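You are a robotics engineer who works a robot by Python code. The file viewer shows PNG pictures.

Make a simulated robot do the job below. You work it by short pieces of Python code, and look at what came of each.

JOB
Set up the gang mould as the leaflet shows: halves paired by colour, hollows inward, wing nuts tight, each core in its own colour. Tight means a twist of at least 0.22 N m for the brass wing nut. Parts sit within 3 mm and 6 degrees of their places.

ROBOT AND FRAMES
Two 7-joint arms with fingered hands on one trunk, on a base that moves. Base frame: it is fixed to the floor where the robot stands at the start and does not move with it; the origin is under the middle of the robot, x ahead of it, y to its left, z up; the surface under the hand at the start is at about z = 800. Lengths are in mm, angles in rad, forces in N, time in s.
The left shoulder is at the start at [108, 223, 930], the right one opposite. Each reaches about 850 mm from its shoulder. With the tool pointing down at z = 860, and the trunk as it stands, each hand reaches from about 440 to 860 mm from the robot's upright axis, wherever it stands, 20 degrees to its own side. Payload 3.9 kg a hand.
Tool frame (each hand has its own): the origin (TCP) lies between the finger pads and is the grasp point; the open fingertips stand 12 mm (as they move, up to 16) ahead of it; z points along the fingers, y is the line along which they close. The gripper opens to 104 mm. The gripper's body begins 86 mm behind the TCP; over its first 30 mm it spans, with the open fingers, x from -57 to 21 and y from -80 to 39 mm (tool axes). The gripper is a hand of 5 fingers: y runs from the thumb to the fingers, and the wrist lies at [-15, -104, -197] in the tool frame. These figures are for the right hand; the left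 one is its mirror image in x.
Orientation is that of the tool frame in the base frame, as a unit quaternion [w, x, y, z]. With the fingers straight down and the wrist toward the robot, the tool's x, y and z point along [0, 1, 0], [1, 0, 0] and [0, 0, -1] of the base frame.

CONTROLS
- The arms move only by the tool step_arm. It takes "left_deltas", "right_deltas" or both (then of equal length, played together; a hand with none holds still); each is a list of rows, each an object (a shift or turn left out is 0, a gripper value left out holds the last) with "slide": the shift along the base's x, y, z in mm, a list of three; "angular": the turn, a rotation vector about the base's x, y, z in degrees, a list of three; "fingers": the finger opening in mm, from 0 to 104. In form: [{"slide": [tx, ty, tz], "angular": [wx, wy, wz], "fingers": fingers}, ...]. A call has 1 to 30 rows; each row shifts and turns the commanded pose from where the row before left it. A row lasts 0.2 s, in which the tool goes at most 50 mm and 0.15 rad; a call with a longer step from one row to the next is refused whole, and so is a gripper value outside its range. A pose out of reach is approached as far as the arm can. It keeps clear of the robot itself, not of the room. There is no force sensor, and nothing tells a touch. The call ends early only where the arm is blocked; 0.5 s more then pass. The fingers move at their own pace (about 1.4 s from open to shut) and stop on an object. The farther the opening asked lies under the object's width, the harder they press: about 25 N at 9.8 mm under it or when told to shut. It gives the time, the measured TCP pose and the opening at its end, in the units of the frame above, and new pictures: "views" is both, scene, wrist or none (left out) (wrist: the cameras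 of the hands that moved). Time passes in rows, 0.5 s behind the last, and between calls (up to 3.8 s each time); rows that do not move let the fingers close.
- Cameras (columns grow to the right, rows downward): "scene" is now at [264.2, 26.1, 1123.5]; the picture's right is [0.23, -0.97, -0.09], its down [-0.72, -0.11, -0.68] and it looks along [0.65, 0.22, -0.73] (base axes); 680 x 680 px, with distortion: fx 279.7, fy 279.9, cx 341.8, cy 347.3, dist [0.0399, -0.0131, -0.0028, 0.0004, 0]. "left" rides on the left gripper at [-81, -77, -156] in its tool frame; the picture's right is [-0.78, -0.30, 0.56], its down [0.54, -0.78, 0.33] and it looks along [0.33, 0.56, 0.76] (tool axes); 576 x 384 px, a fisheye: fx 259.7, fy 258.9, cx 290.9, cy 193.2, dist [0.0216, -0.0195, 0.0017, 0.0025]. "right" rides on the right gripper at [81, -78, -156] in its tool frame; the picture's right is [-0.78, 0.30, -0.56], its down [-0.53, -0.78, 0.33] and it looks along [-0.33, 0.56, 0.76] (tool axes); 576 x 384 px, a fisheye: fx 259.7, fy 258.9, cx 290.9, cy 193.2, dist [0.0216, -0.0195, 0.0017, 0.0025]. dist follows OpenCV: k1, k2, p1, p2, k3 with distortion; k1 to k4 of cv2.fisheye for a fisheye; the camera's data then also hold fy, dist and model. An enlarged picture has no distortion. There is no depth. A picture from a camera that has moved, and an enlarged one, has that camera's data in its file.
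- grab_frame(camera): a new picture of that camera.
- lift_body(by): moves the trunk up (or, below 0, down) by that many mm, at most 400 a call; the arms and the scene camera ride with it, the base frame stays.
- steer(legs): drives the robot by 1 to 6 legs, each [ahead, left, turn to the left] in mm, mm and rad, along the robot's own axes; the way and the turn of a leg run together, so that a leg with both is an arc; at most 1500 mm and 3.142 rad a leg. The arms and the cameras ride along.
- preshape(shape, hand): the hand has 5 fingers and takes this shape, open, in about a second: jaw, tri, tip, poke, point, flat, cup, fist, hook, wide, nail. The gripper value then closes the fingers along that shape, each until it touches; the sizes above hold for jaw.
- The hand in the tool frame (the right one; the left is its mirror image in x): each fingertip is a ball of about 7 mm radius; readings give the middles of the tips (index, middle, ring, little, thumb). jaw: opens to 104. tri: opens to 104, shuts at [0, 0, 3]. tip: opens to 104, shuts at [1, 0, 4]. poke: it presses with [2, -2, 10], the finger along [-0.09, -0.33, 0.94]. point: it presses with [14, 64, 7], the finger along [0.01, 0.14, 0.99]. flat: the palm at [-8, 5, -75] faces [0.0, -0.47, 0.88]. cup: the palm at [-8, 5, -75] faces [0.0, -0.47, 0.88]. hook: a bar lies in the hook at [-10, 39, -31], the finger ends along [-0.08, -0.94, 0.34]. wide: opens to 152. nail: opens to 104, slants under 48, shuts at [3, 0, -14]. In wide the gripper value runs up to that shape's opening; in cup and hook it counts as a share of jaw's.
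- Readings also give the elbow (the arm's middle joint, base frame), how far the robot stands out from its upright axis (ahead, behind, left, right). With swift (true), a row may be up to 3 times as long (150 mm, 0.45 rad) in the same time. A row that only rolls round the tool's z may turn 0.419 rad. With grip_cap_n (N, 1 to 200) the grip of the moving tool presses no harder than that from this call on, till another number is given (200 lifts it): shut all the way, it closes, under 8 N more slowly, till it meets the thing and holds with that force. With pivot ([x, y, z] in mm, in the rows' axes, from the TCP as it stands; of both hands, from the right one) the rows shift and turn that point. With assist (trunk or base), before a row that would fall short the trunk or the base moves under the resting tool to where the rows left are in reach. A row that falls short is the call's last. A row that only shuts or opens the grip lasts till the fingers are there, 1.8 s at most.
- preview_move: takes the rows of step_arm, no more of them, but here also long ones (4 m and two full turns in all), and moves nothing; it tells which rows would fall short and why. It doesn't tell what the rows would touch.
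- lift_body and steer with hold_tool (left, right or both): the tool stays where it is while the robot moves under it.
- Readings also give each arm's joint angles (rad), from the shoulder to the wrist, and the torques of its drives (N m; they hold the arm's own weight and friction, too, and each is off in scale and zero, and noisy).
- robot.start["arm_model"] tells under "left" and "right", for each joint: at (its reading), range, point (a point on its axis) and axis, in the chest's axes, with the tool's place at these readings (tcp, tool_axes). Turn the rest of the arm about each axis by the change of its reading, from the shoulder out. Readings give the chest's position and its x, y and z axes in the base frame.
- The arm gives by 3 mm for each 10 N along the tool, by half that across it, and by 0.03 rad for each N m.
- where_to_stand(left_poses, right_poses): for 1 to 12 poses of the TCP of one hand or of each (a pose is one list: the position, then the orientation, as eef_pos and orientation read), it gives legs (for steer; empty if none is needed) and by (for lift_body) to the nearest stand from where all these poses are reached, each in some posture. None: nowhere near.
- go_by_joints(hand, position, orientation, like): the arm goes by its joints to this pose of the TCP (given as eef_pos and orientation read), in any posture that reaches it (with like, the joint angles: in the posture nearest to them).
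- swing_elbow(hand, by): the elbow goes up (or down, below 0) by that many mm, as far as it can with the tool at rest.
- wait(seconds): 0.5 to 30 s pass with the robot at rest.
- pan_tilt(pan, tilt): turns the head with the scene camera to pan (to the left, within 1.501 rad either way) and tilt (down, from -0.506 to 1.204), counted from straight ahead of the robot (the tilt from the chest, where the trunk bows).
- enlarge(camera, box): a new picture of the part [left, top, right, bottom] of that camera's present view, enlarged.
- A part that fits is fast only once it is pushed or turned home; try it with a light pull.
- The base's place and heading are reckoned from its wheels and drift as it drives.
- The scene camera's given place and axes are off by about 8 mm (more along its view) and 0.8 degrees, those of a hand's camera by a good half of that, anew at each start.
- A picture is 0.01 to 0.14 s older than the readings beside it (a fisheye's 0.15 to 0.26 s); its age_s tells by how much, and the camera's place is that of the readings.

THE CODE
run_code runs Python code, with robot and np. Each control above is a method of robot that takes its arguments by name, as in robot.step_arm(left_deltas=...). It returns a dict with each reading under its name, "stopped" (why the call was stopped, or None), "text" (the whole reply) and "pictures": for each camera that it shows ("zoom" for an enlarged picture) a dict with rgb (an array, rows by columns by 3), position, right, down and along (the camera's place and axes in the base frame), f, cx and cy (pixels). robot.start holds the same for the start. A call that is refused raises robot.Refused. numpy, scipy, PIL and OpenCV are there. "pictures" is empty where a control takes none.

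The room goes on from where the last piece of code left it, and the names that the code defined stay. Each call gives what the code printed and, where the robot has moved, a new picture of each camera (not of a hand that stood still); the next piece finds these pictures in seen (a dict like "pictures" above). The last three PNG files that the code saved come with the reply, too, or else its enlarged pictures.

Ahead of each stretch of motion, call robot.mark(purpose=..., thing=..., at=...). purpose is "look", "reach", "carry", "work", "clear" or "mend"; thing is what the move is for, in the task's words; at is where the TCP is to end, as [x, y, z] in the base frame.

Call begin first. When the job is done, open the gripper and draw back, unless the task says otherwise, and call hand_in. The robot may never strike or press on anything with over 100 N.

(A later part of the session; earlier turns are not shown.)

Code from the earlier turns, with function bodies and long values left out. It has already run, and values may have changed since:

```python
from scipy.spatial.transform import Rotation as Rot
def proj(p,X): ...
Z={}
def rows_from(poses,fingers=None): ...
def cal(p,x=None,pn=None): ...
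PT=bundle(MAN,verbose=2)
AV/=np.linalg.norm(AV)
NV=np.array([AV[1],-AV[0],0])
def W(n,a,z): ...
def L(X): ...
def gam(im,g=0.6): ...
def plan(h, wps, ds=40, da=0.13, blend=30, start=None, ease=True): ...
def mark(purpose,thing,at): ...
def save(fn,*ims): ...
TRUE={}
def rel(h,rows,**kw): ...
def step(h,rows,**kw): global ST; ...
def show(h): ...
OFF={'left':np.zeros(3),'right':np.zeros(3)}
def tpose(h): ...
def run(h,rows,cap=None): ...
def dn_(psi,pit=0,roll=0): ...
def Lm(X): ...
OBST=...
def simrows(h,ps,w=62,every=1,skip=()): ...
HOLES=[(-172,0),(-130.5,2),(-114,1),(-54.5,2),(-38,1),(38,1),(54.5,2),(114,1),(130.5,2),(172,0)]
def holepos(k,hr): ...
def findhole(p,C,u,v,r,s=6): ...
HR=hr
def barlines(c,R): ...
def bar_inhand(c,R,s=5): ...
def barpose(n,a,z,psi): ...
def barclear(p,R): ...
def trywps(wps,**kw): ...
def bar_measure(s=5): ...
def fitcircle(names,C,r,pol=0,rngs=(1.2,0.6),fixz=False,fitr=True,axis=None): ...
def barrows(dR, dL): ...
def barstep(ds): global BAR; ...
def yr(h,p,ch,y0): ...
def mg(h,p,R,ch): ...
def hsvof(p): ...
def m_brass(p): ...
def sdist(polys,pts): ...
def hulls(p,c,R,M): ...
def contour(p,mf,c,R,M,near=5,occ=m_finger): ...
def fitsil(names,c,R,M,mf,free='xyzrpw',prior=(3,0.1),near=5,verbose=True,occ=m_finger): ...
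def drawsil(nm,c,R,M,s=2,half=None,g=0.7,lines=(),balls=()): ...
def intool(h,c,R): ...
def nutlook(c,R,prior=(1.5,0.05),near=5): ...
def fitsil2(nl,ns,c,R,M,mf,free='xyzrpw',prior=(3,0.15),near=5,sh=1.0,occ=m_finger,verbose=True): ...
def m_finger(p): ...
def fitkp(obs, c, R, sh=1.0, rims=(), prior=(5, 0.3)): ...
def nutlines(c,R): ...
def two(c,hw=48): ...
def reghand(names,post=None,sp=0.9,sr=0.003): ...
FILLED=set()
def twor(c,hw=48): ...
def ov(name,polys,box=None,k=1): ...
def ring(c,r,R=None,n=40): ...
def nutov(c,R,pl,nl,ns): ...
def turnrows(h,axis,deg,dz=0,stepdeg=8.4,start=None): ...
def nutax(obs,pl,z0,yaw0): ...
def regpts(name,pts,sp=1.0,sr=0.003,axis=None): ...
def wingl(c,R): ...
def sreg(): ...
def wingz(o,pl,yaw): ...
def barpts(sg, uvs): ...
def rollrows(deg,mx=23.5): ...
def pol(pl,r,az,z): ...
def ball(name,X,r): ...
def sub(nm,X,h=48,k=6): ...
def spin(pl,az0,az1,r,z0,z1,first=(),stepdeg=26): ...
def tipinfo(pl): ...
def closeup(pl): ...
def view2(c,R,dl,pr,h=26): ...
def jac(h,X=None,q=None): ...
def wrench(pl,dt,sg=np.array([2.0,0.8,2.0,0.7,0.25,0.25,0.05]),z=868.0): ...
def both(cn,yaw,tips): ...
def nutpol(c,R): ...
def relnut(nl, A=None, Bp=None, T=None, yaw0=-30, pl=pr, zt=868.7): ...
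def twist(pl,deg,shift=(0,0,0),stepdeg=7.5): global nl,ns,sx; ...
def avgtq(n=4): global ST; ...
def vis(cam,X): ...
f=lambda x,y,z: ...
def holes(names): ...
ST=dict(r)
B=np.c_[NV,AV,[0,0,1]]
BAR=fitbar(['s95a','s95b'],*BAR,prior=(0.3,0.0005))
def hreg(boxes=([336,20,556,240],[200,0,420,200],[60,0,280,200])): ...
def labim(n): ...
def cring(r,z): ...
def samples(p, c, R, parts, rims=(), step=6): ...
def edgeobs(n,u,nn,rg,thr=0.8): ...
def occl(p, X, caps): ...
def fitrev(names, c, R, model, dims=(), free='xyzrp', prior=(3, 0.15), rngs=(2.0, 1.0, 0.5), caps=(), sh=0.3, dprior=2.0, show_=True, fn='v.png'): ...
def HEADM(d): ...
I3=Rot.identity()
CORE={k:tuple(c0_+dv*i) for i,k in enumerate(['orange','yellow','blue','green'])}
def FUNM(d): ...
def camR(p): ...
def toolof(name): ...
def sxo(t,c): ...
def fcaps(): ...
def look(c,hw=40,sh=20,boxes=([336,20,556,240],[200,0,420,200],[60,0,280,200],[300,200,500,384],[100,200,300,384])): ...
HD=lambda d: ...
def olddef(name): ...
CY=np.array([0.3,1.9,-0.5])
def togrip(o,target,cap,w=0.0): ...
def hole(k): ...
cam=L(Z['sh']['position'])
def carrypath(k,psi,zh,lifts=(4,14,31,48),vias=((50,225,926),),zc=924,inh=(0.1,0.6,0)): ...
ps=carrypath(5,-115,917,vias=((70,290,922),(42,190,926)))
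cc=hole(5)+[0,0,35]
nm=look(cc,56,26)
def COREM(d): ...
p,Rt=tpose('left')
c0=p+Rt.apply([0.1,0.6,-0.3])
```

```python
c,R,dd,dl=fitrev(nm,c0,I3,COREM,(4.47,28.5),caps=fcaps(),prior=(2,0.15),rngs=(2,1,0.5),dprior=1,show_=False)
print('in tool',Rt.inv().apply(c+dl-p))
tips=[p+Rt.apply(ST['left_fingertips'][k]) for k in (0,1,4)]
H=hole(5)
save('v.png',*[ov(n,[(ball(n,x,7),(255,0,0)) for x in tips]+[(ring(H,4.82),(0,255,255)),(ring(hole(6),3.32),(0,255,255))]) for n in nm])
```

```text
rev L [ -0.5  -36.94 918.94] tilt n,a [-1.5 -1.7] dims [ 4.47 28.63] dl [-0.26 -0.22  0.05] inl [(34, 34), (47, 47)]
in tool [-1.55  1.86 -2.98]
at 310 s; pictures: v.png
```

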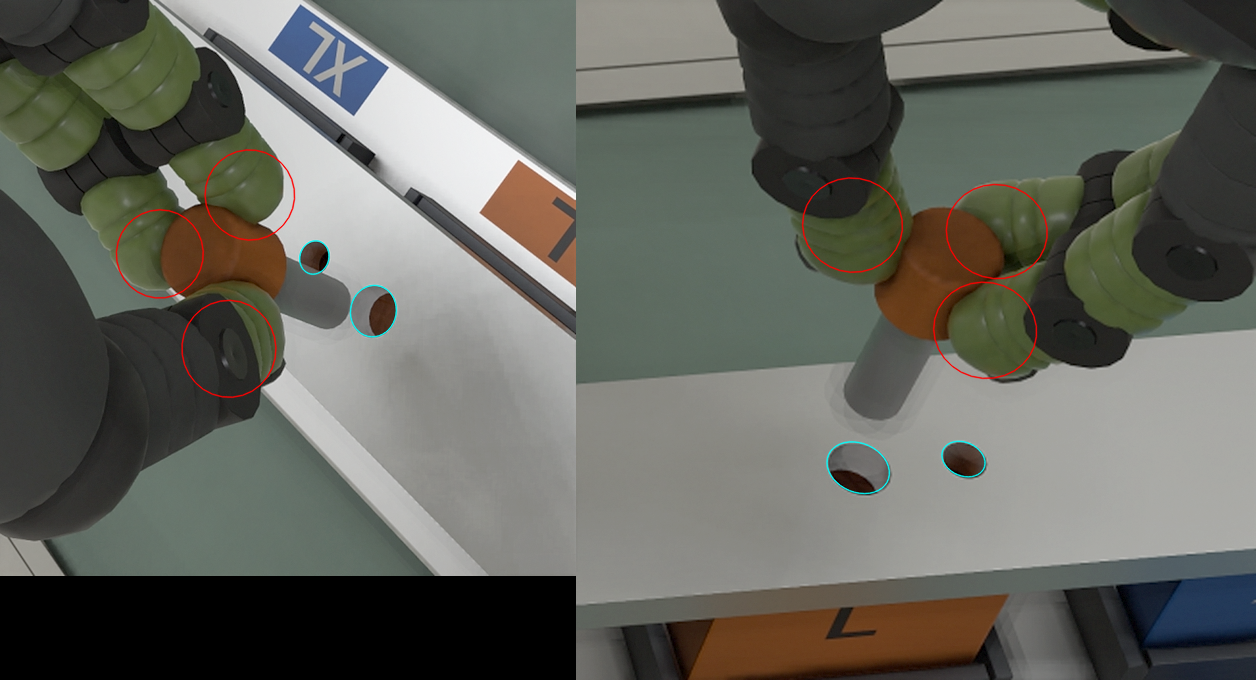

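```python
def align(c,R,Lt,H,dz,rows_min=2,ds=8,extra=()):
    # move the held part so that it stands upright with its tip dz over H
    p,Rt=tpose('left');ax=R.apply([0,0,1]);rv=np.cross(ax,[0,0,1]);Q=Rot.from_rotvec(rv/max(np.linalg.norm(rv),1e-9)*np.arcsin(np.linalg.norm(rv)))
    tip=c-ax*Lt;tg=H+[0,0,dz];d=tg-tip;n=max(rows_min,int(np.ceil(np.linalg.norm(d)/ds)),int(np.ceil(Q.magnitude()/0.06)))
    ps=[(p,Rt)]
    for i in range(1,n+1):
        f=min(1,i/max(1,n-1));Qi=Rot.from_rotvec(Q.as_rotvec()*f);ps.append((tip+d*[f,f,i/n]+Qi.apply(p-tip),Qi*Rt))
    for z in extra:ps.append((ps[-1][0]+[0,0,z],ps[-1][1]))
    print('  tip off',(-d@B).round(2),'tilt',np.degrees(Q.magnitude()).round(1));return rows_from(ps)
LP=28.5
run('left',align(c,R,14+LP,H,4.0,ds=6)+[{'slide':[0,0,0]}])
def seecore(H,dz,LP,R=I3,fitL=False,prior=(1.5,0.05),rngs=(2,1,0.5)):
    nm=look(H+[0,0,dz+16],56,26)
    p,Rt=tpose('left');c0=H+[0,0,dz+14+LP]
    c,R,dd,dl=fitrev(nm,c0,R,COREM,(4.47,LP),caps=fcaps(),prior=prior,rngs=rngs,dprior=2.0 if fitL else 0.05)
    print('  tip-hole',((c-R.apply([0,0,14+dd[1]])-H)@B).round(2),'in tool',Rt.inv().apply(c+dl-p).round(2),'torques',ST['left_joint torques'])
    return nm,c,R,dd[1]
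nm,c,R,_=seecore(H,4,LP)
```

```text
tip off [ 0.89  2.55 14.27] tilt 2.3
left t 311.5 L [  0.92 -36.71 903.1 ] read-cmd [ 0.71  3.05 -0.82] [-0.05  0.36  0.18] w 6.9 [-7.7, 9.8, 3.9] [1.5, -12.3, 1.6] q [ 1.61  0.32 -1.74  1.51  1.95 -0.8  -0.6 ] chest [93.8, 201.7, 1158.0] 
  reghand pts 2 holes 3 [-1.02 -1.39  0.43  0.07  0.15 -2.13] med 0.06
  reg scene pts 23 edges 118 corr [ 0.05 -0.52  0.38 -0.05  0.01  0.09] med 0.18
  tcp [  1.2  -35.23 904.7 ] OFF [0.5 4.6 0.8]
  rev L [  0.51 -39.24 903.02] tilt n,a [ 1.  -0.3] dims [ 4.5 28.5] dl [ 0.3  -0.17  0.14] inl [(30, 31), (45, 47)]
  tip-hole [ 0.01 -0.79  2.32] in tool [1.41 3.85 1.67] torques [16.67, 0.09, 9.92, 0.69, 0.26, 0.54, 0.01]
at 312 s; pictures: scene, left, v.png
```

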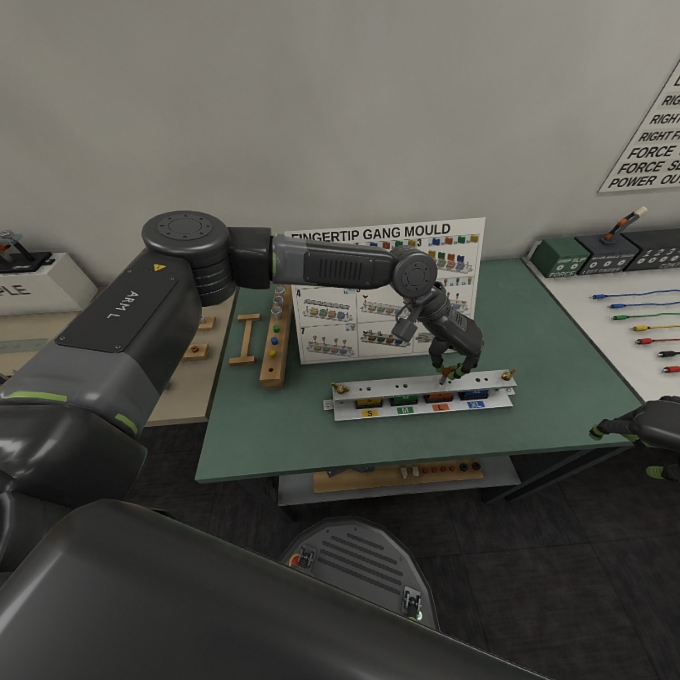

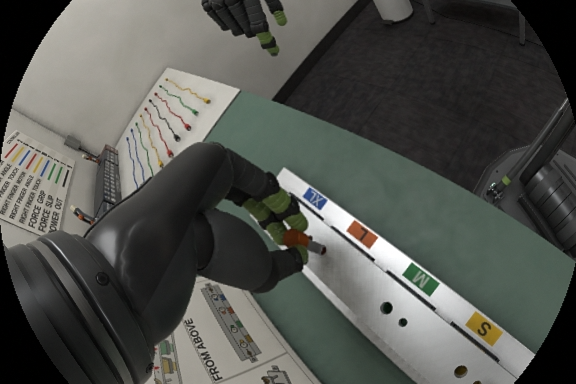

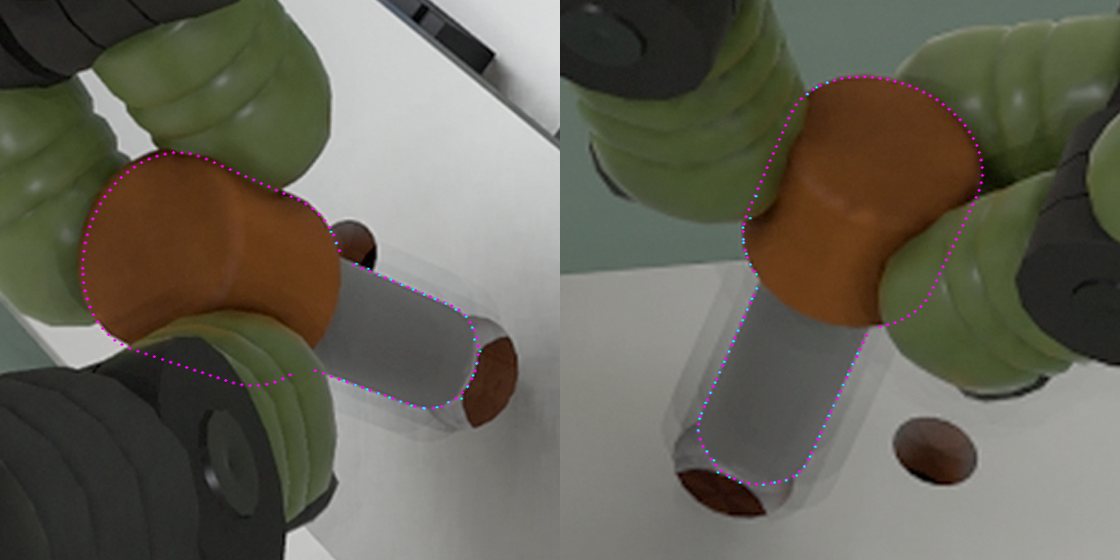

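```python
def holeov(nm,ks,c=None,R=None,Lt=None,rt=4.47,fn='w.png'):
    ims=[]
    for n in nm:
        u=proj(cal(n),hole(ks[0])+[0,0,3])[0].astype(int);polys=[(ring(hole(k),HR[HOLES[k][1]]),(0,255,255)) for k in ks]
        ims.append(ov(n,polys,(u[0]-96,u[1]-96,u[0]+96,u[1]+96),4))
    save(fn,*ims)
holeov(nm,[5,6])
for k in PT:
    if not k.startswith('leaf'):pass
print(len(PT),[k for k in PT][:80])
```

```text
57 ['postL', 'screwL', 'postR', 'screwR', 'leafBL', 'leafTL', 'leafBR', 'leafTR', 'lf0', 'lf1', 'lf2', 'lf3', 'lf4', 'lf5', 'lf6', 'lf7', 'lf8', 'lf9', 'lf10', 'lf11', 'lf12', 'lf13', 'lf14', 'lf15', 'lf16', 'lf17', 'lf18', 'lf20', 'lf21', 'lf22', 'lf23', 'lf25', 'lf26', 'lf27', 'lf29', 'lf30', 'lf31', 'lf32', 'lf33', 'lf34', 'lf35', 'lf36', 'lf37', 'lf38', 'lf39', 'lf40', 'lf41', 'lf42', 'lf43', 'lf44', 'lf45', 'lf46', 'lf47', 'labS', 'labM', 'labL', 'labXL']
at 312 s; pictures: w.png
```

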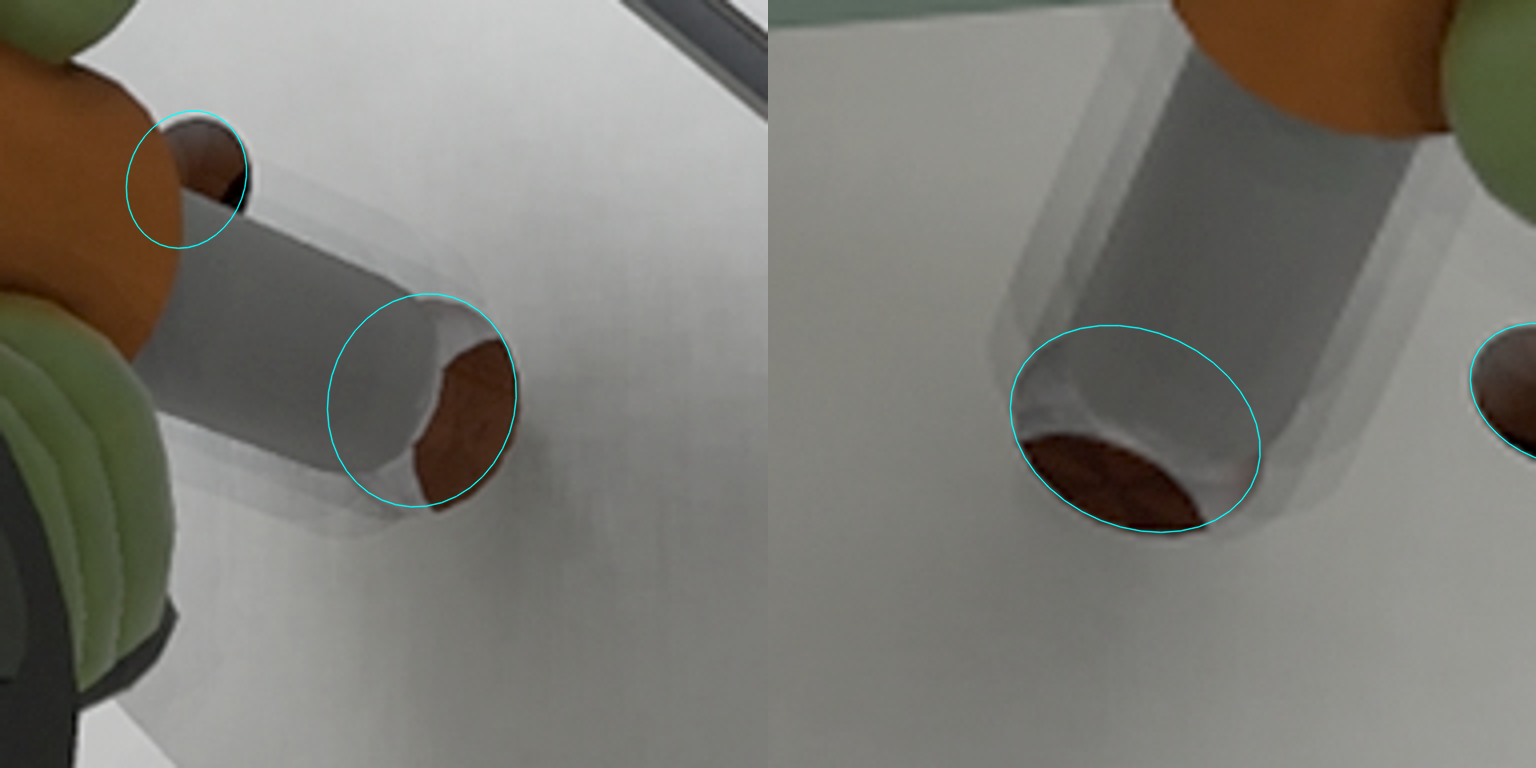

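```python
run('left',align(c+np.array([0,0,0.5])+AV*0.3-NV*0.2,R,14+LP,H,0.5,extra=(-3,-3.5,0)))
FILLED.add(5)
nm,c,R,_=seecore(H,-6,LP)
save('w.png',gam(Z[nm[0]]['rgb'],0.7),gam(Z[nm[1]]['rgb'],0.7))
```

```text
tip off [-0.19 -0.49  2.32] tilt 1.1
left t 312.8 L [  1.02 -37.4  895.3 ] read-cmd [1.18 1.56 0.2 ] [0.23 0.41 0.19] w 5.4 [-9.0, 6.9, 3.9] [0.7, -11.9, 1.4] q [ 1.6   0.32 -1.75  1.52  1.92 -0.78 -0.59] chest [93.9, 201.4, 1158.0] 
  reghand pts 2 holes 3 [ 0.72 -1.61 -1.02  0.52 -0.46  0.81] med 0.08
  reg scene pts 22 edges 127 corr [ 0.14 -0.49  0.39 -0.07  0.    0.07] med 0.19
  tcp [  0.45 -38.1  894.75] OFF [ 0.4  1.  -0.4]
  rev L [ -0.8  -39.23 896.67] tilt n,a [-1.7 -0.7] dims [ 4.5 28.5] dl [-0.18  0.14 -0.08] inl [(22, 26), (33, 36)]
  tip-hole [ 0.7  -0.5  -4.01] in tool [-0.87  1.59 -1.79] torques [16.64, 1.66, 9.72, 0.8, 0.23, 0.35, 0.0]
at 313 s; pictures: scene, left, v.png, w.png
```

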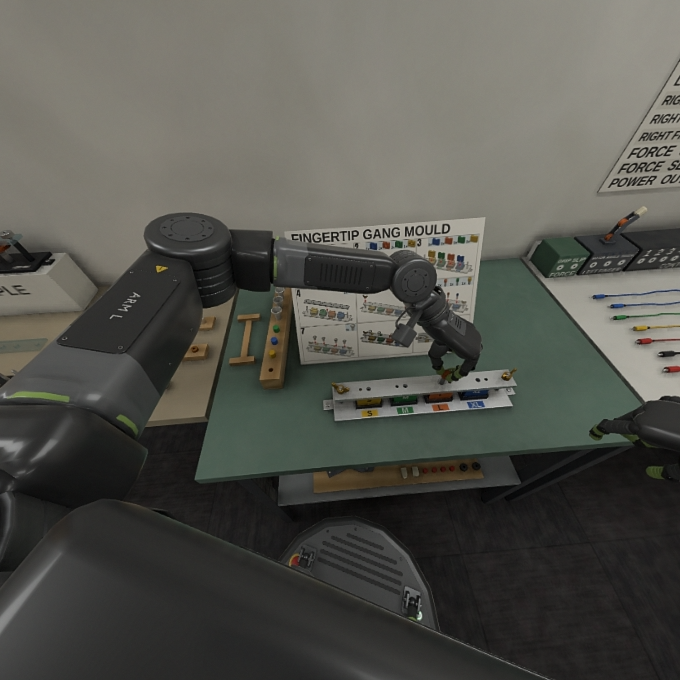

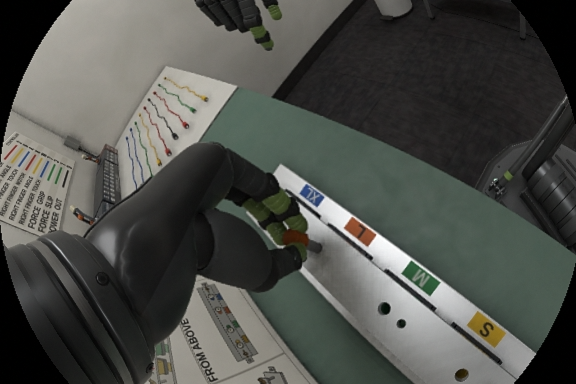

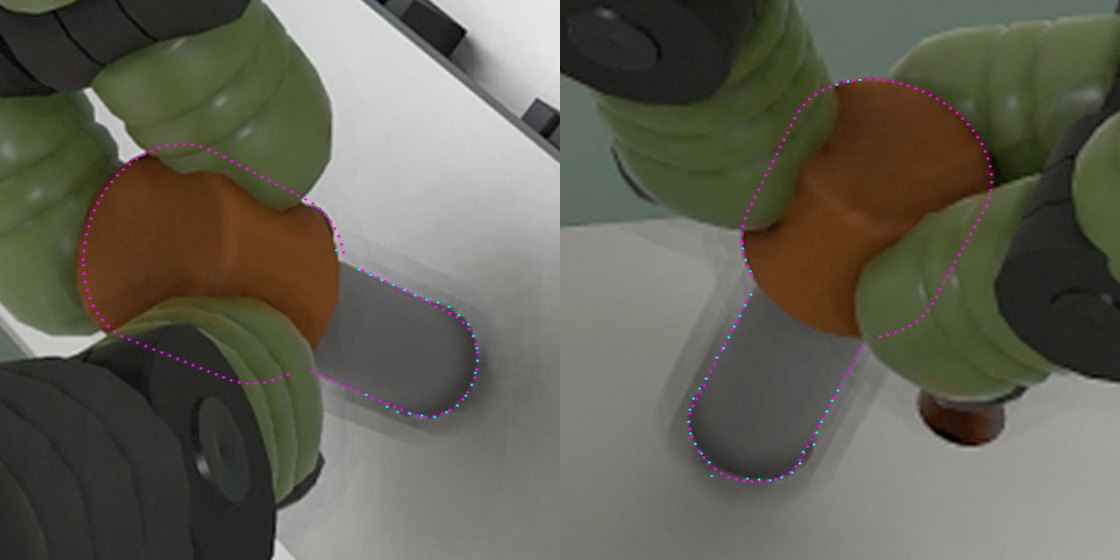

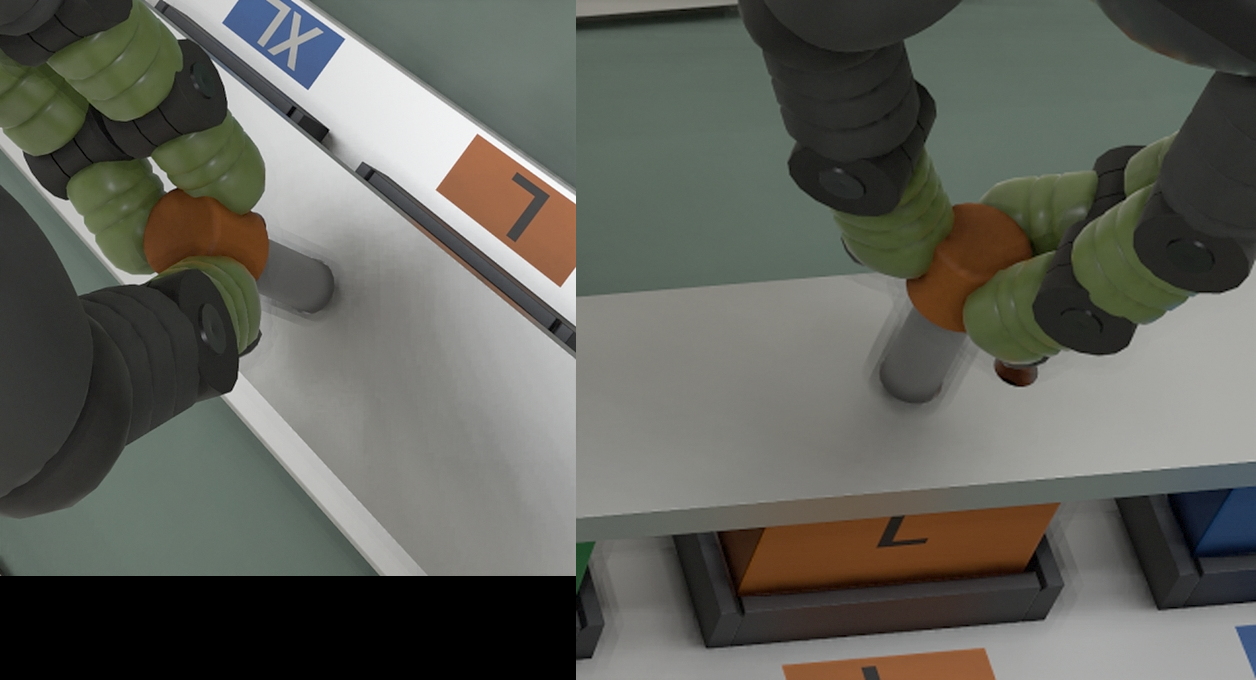

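```python
rel('left',[(0.2,0.3,-6),(0,0,-7),(0,0,-6),(0,0,-3.5),(0,0,-2),(0,0,0)]);print(ST['left_joint torques'])
def seehead(H,z=14.0,caps=True):
    nm=look(H+[0,0,10],44,20);p,Rt=tpose('left')
    c,R,dd,dl=fitrev(nm,H+[0,0,z],I3,HD,free='z',caps=fcaps() if caps else (),prior=(3,0.05),rngs=(2.5,1,0.5))
    print('  head bottom over bar',round(c[2]-14-H[2],2),'in tool',Rt.inv().apply(c+dl-p).round(2));return nm,c
nm,c=seehead(H)
```

```text
left t 314.1 L [  1.86 -37.58 869.5 ] read-cmd [ 1.73  0.99 -1.1 ] [0.2  0.3  0.31] w 4.9 [-8.1, 5.8, 2.8] [0.0, -9.3, 2.4] q [ 1.55  0.31 -1.76  1.49  1.89 -0.75 -0.62] chest [93.8, 201.6, 1158.0] 
[15.64, 0.15, 8.29, 1.02, 0.28, 0.11, -0.03]
  reghand pts 2 holes 2 [-0.21 -0.56 -0.32  0.18 -0.48 -0.56] med 0.04
  reg scene pts 25 edges 106 corr [-0.06 -0.48  0.43 -0.12 -0.01 -0.09] med 0.12
  tcp [  1.41 -37.36 870.03] OFF [ 1.1  1.5 -0.6]
  rev L [ -0.26 -38.23 872.44] tilt n,a [0. 0.] dims [] dl [-0.18  0.13 -0.1 ] inl [(8, 8), (7, 7)]
  head bottom over bar 0.24 in tool [-1.37  1.55 -2.27]
at 314 s; pictures: scene, left, v.png
```

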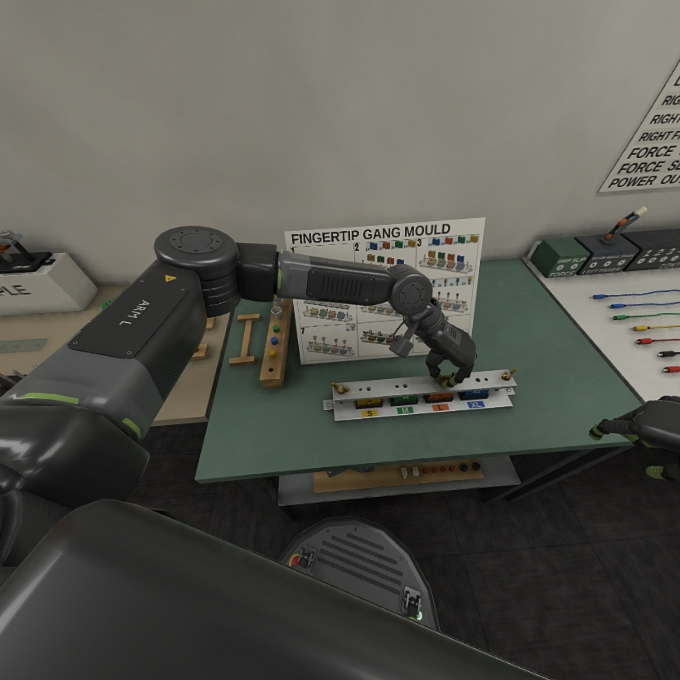

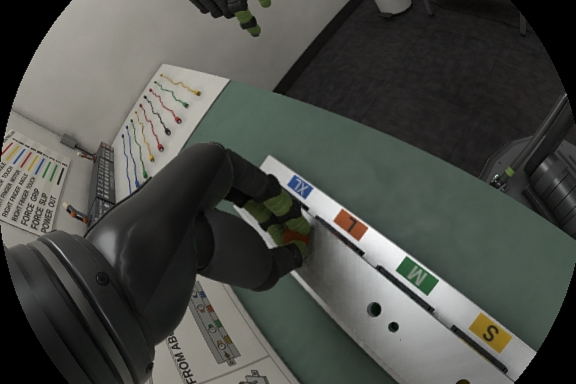

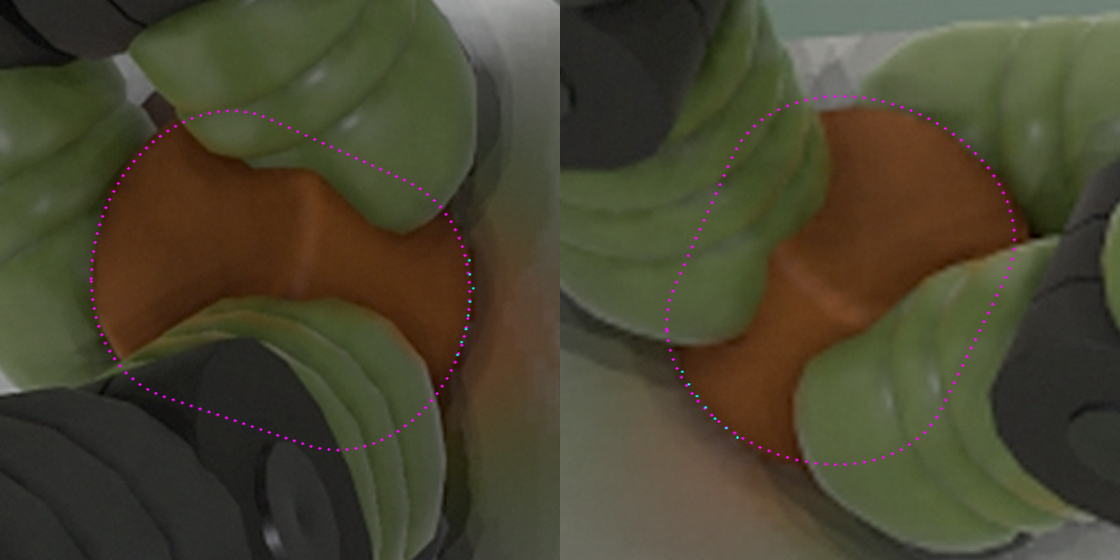

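```python
mark('work','orange core',H+[0,0,13])
rel('left',[(0,0,-1.0),(0,0,-0.8),(0,0,0)]);print(ST['left_joint torques'])
nm,c=seehead(H);a=gam(Z[nm[0]]['rgb'],0.7);b=gam(Z[nm[1]]['rgb'],0.7)
rel('left',[(0,0,1.8),(0,0,2.2),(0,0,0)]);print(ST['left_joint torques'])
nm,c=seehead(H,15)
save('w.png',a[140:440,140:440],gam(Z[nm[0]]['rgb'],0.7)[140:440,140:440],b[190:490,190:490],gam(Z[nm[1]]['rgb'],0.7)[190:490,190:490])
```

```text
left t 315.2 L [  1.83 -36.06 869.3 ] read-cmd [1.93 2.49 0.5 ] [0.34 0.37 0.19] w 1.8 [-8.1, 5.8, 2.8] [-1.7, -4.8, 0.9] q [ 1.55  0.31 -1.76  1.49  1.89 -0.76 -0.61] chest [94.4, 203.2, 1159.0] 
[14.8, -2.25, 7.91, 1.18, 0.09, 0.95, -0.03]
  reghand pts 1 holes 2 [-2.32 -0.43 -0.08 -0.04  1.16 -0.51] med 0.04
  reg scene pts 25 edges 106 corr [ 0.01 -0.66  0.55 -0.13  0.03 -0.01] med 0.13
  tcp [  3.15 -34.98 869.25] OFF [2.9 3.8 0.4]
  rev L [ -0.26 -38.23 871.8 ] tilt n,a [0. 0.] dims [] dl [-0.02  0.05 -0.04] inl [(1, 1), (1, 1)]
  head bottom over bar -0.41 in tool [-1.79  4.41 -2.4 ]
left t 315.8 L [  2.28 -35.69 869.8 ] read-cmd [ 2.43  2.79 -3.  ] [0.6  0.41 0.08] w 0.5 [-8.5, 4.3, 4.4] [-1.7, -4.8, 0.9] q [ 1.55  0.31 -1.76  1.49  1.9  -0.76 -0.61] chest [95.6, 203.0, 1158.2] 
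[17.44, -1.27, 12.45, 0.65, 0.31, 1.34, -0.05]
  reghand pts 1 holes 2 [ 0.12  0.29  0.1   0.65 -0.55 -1.04] med 0.04
  reg scene pts 24 edges 102 corr [-0.07 -0.45  0.47 -0.13 -0.01 -0.09] med 0.12
  tcp [  1.34 -34.87 870.38] OFF [ 1.   3.9 -2.4]
  rev L [ -0.26 -38.23 872.58] tilt n,a [0. 0.] dims [] dl [0. 0. 0.] inl [(1, 1)]
  head bottom over bar 0.37 in tool [-0.04  3.77 -2.1 ]
at 317 s; pictures: scene, left, v.png, w.png
```

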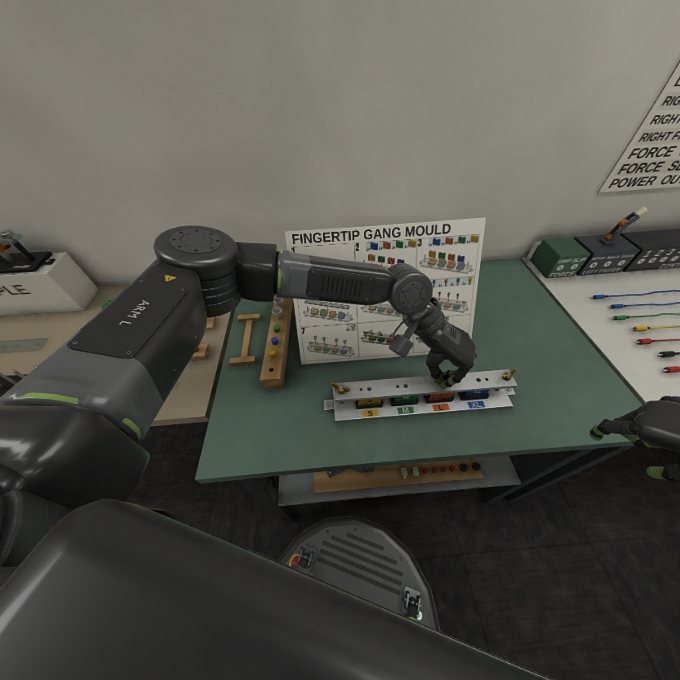

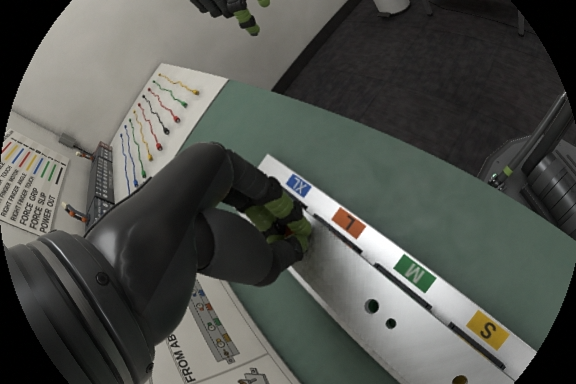

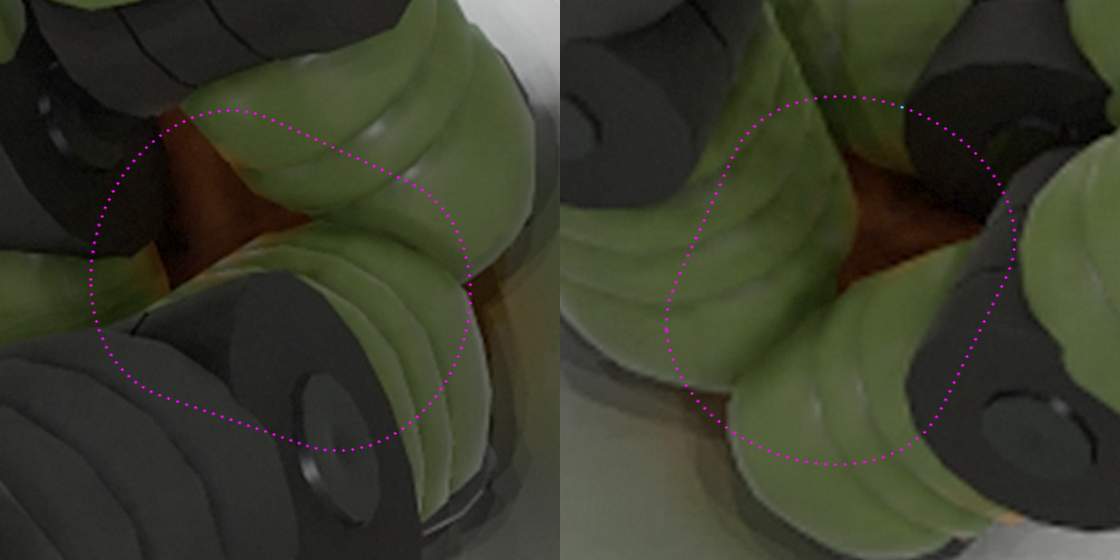

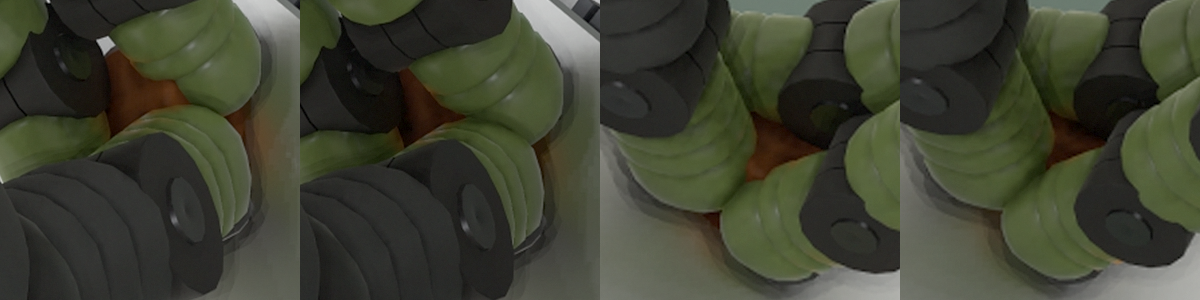

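```python
mark('clear','orange core',H+[0,0,50])
step('left',[{'slide':[0,0,-1.5],'fingers':30.0},{'slide':[0,0,0]},{'slide':[0,0,1.5]},{'slide':[0,0,10]},{'slide':[0,0,20]}]);show('left')
nm=look(H+[0,0,10],44,20)
c,R,dd,dl=fitrev(nm,H+[0,0,14],I3,HD,caps=fcaps(),prior=(1,0.05),rngs=(1.5,1,0.5));print(c-H,ST['left_fingertips'])
save('w.png',gam(Z[nm[0]]['rgb'],0.7),gam(Z[nm[1]]['rgb'],0.7))
```

```text
left t 318.2 L [  0.98 -37.1  902.9 ] read-cmd [0.93 1.59 0.1 ] [0.17 0.19 0.2 ] w 31.0 [-8.6, 22.5, 3.9] [0.0, -22.9, 2.9] q [ 1.61  0.32 -1.74  1.52  1.92 -0.79 -0.58] chest [94.3, 201.4, 1158.7] 
  reghand pts 5 holes 3 [-0.07 -1.83  0.2   4.44  1.63  5.24] med 0.08
  reg scene pts 23 edges 110 corr [-0.02 -0.46  0.56 -0.1   0.   -0.02] med 0.12
  tcp [  0.24 -37.45 896.11] OFF [-0.1  1.4 -6.7]
  rev L [ -0.57 -38.41 871.44] tilt n,a [-0.4  0.4] dims [] dl [ 0.07  0.3  -0.12] inl [(72, 72), (76, 76)]
[-0.34 -0.13 13.24] [[-8.6, 22.5, 3.9], [8.8, 22.1, 4.7], [25.1, -7.0, -54.9], [36.5, -8.1, -62.4], [0.0, -22.9, 2.9]]
at 318 s; pictures: scene, left, v.png, w.png
```

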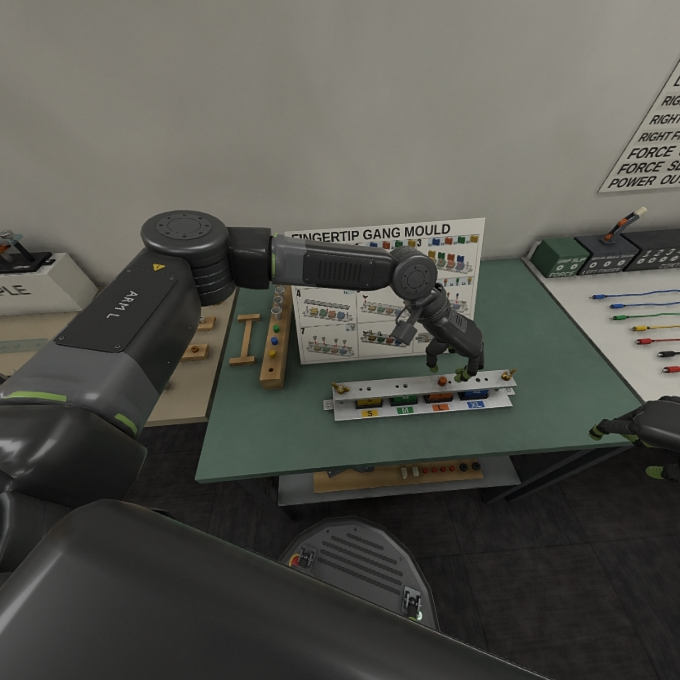

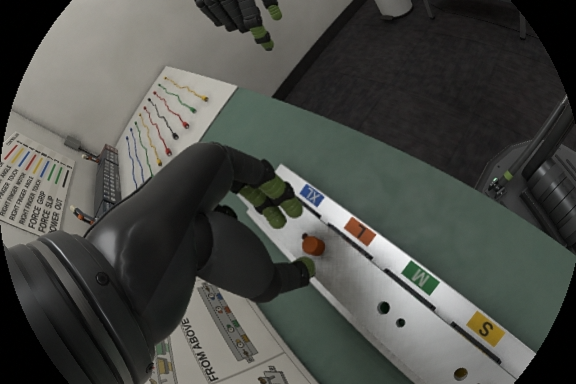

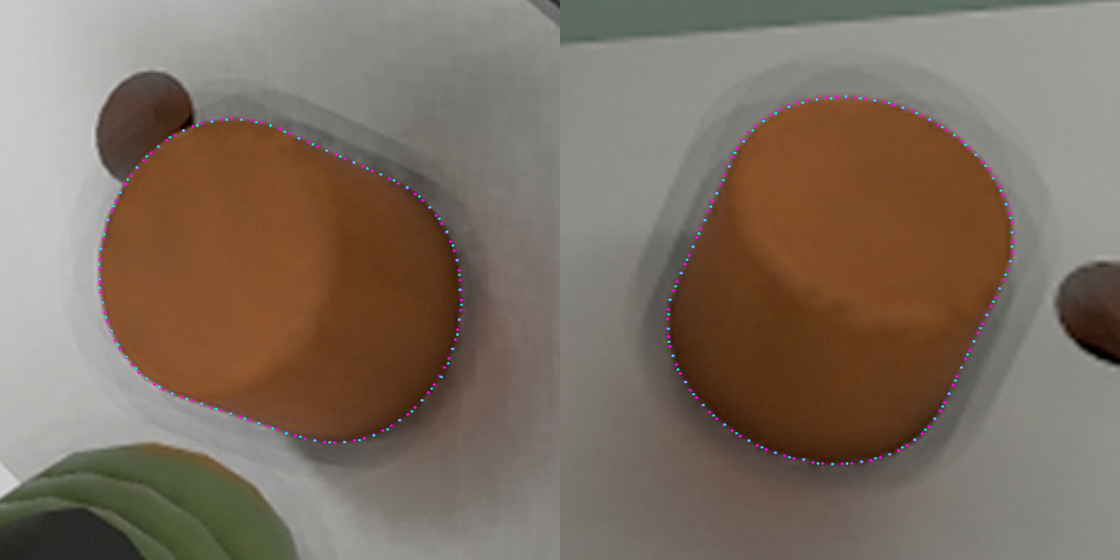

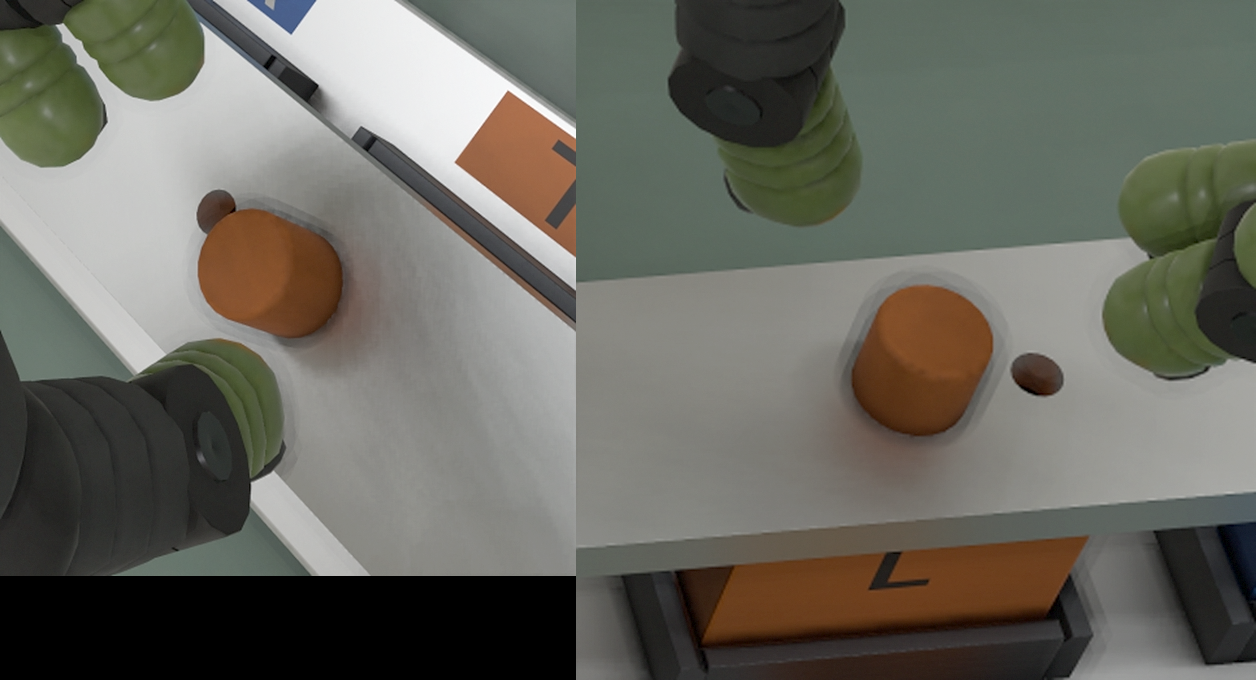

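```python
OBST['cL']=([-8,-46,858],[8,-30,872])
def setoff(v):TRUE.pop('left',None);OFF['left']=B@np.array(v,float)
def curpsi():
    Rt=tpose('left')[1];return np.degrees(np.arctan2(Rt.apply([0,1,0])@AV,Rt.apply([0,1,0])@NV))
def route(pts,psi1,f1=1.0,ds=45,blend=18,start=None):
    p,Rt=start or tpose('left');psi0=np.degrees(np.arctan2(Rt.apply([0,1,0])@AV,Rt.apply([0,1,0])@NV))
    s=np.cumsum(np.linalg.norm(np.diff([p]+list(pts),axis=0),axis=1));t=np.minimum(1,s/s[-1]/f1)
    return plan('left',[(x,dn_(psi0+(psi1-psi0)*u)) for x,u in zip(pts,t)],start=(p,Rt),blend=blend,ds=ds)
def tocore(name,psi,vias,off=(-0.7,1.1,-0.9),dry=False,w=None):
    setoff(off);top=W(*CORE[name],857);pT=top-dn_(psi).apply(CY)
    ps=route([W(*v) for v in vias]+[pT+[0,0,44]],psi,0.9);ps+=[(pT+[0,0,z],ps[-1][1]) for z in (26,11,4)]
    if dry:simrows('left',ps,w=30);return
    rows=rows_from(ps)
    mark('reach',name+' core',pT);run('left',rows+[{'slide':[0,0,0]}])
    nm=look(top);c,R,dd,dl=fitrev(nm,top,I3,HD,free='xyz',caps=fcaps(),prior=(0.7,0.1))
    p,Rt=tpose('left');o=Rt.inv().apply(c+dl-p);print('in tool',o);return top,o
tocore('yellow',-70,[(10,20,915),(42,190,920),(85,300,912)],dry=True)
```

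```text
[ -0. -38. 902.] q [ 1.61  0.32 -1.74  1.52  1.92 -0.79 -0.59] m 0.73 {'cL': 21, 'bar': 31, 'moulds': 39}
[  3. -17. 907.] q [ 1.64  0.39 -1.77  1.6   1.89 -0.77 -0.51] m 0.79 {'cL': 24, 'bar': 36, 'moulds': 44}
[ 11.  26. 915.] q [ 1.7   0.52 -1.82  1.74  1.83 -0.74 -0.37] m 0.75 {'bar': 45, 'cL': 45, 'moulds': 53}
[ 19.  69. 916.] q [ 1.74  0.65 -1.86  1.87  1.76 -0.7  -0.26] m 0.64 {'bar': 46, 'moulds': 54, 'nutL': 64}
[ 27. 113. 918.] q [ 1.78  0.79 -1.91  1.97  1.7  -0.68 -0.18] m 0.54 {'nutL': 34, 'bar': 48, 'moulds': 56}
[ 36. 156. 919.] q [ 1.81  0.94 -1.94  2.06  1.64 -0.68 -0.12] m 0.46 {'nutL': 33, 'bar': 51, 'moulds': 60}
[ 46. 199. 919.] q [ 1.84  1.08 -1.97  2.11  1.61 -0.69 -0.1 ] m 0.4 {'nutL': 40, 'bar': 56, 'moulds': 73}
[ 61. 240. 916.] q [ 1.85  1.21 -1.99  2.12  1.61 -0.71 -0.12] m 0.39 {'nutL': 57, 'cores': 66, 'leaf': 66}
[ 77. 281. 913.] q [ 1.86  1.33 -2.    2.11  1.61 -0.73 -0.15] m 0.4 {'cores': 44, 'leaf': 52, 'rack': 60}
[103. 314. 905.] q [ 1.85  1.38 -2.01  2.03  1.69 -0.73 -0.29] m 0.49 {'cores': 36, 'leaf': 49, 'rack': 52}
[117. 325. 900.] q [ 1.83  1.38 -2.01  1.97  1.74 -0.72 -0.37] m 0.54 {'cores': 31, 'leaf': 46, 'rack': 48}
[117. 325. 882.] q [ 1.8   1.37 -2.03  1.96  1.73 -0.67 -0.38] m 0.54 {'cores': 13, 'rack': 30, 'leaf': 40}
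[117. 325. 868.] q [ 1.77  1.36 -2.05  1.94  1.72 -0.63 -0.39] m 0.52 {'cores': 0, 'rack': 14, 'leaf': 35}
[117. 325. 860.] q [ 1.75  1.35 -2.05  1.94  1.72 -0.61 -0.39] m 0.51 {'cores': -2, 'rack': 8, 'leaf': 33}
at 318 s; pictures: none, as the robot has not moved
```

```python
top,o=tocore('yellow',-70,[(10,20,915),(42,190,920),(85,300,912)])
```

```text
left t 321.9 L [118.03 324.28 859.7 ] read-cmd [ 0.69  0.64 -1.7 ] [-0.02  0.23  0.04] w 30.9 [-8.6, 22.5, 3.9] [0.0, -22.9, 2.9] q [ 1.74  1.34 -2.04  1.93  1.72 -0.62 -0.39] chest [94.4, 203.8, 1159.5] 
  reghand pts 42 holes 9 [ 3.45 -2.67  0.63  1.29  0.36 -1.4 ] med 0.07
  reg scene pts 45 edges 105 corr [-0.08 -0.49  0.39 -0.14 -0.   -0.13] med 0.09
  tcp [116.68 324.55 860.35] OFF [-0.8  1.  -1. ]
  rev L [117.68 322.84 857.04] tilt n,a [0. 0.] dims [] dl [0.17 0.08 0.22] inl [(88, 88), (67, 67)]
in tool [0.55 1.9  3.09]
at 322 s; pictures: scene, left, v.png
```

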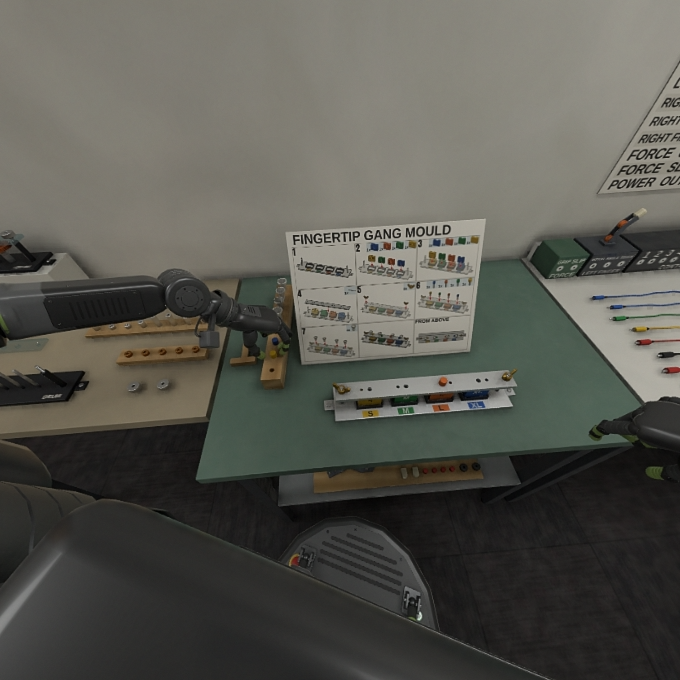

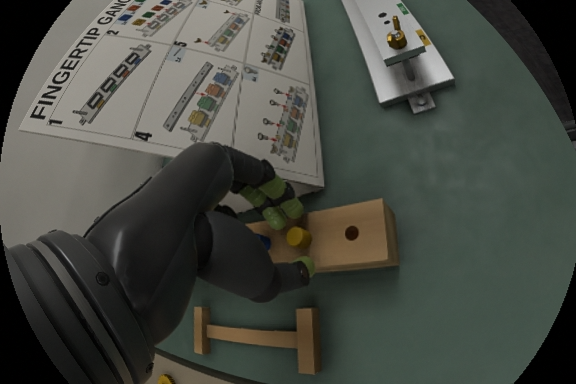

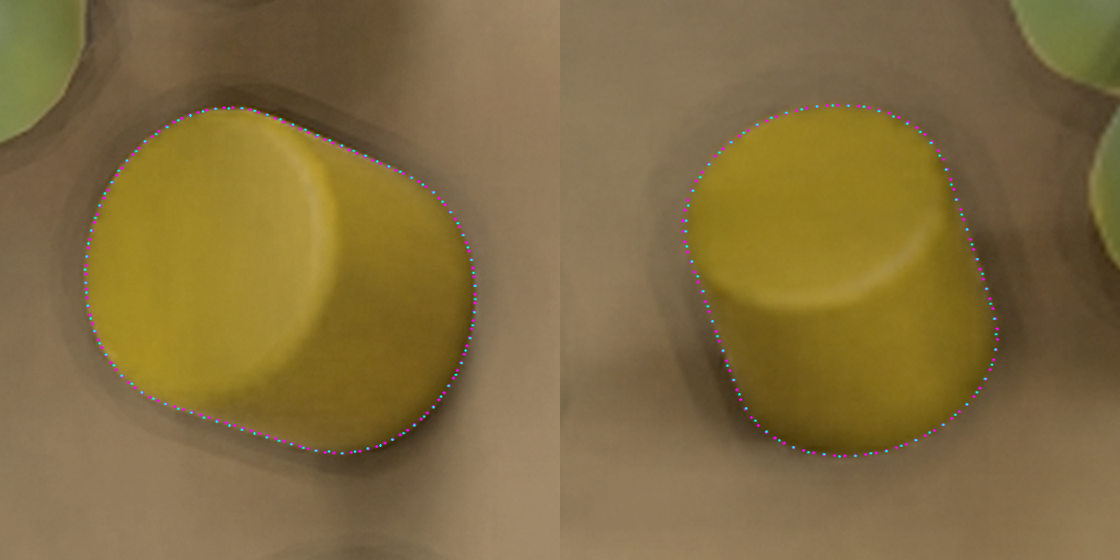

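```python
CY=np.array([0.3,1.7,0.0])
togrip(o,CY,8,5.5)
nm=look(top);c,R,dd,dl=fitrev(nm,top,I3,HD,caps=fcaps(),prior=(1.5,0.1))
p,Rt=tpose('left');print('in tool',Rt.inv().apply(c+dl-p),ST['left_fingertips'])
```

```text
left t 323.6 L [118.5  325.16 858.2 ] read-cmd [ 1.02  1.59 -0.11] [-0.02  0.23  0.04] w 10.4 [-8.0, 12.2, 3.1] [-0.5, -10.4, 2.7] q [ 1.74  1.34 -2.04  1.93  1.72 -0.61 -0.39] chest [94.3, 203.8, 1159.5] 
  reghand pts 43 holes 9 [ 2.99 -2.59  1.21  0.91  0.75 -0.42] med 0.06
  reg scene pts 45 edges 104 corr [-0.07 -0.42  0.39 -0.12 -0.01 -0.1 ] med 0.09
  tcp [118.07 325.46 858.16] OFF [ 0.3  2.  -0.1]
  rev L [118.13 321.83 857.36] tilt n,a [-2.3 -1.1] dims [] dl [-0.39  0.19 -0.26] inl [(18, 18), (20, 20)]
in tool [-1.51  3.17  1.08] [[-8.0, 12.2, 3.1], [9.1, 10.4, 2.9], [24.8, -7.1, -57.0], [36.3, -8.4, -64.2], [-0.5, -10.4, 2.7]]
at 324 s; pictures: scene, left, v.png
```

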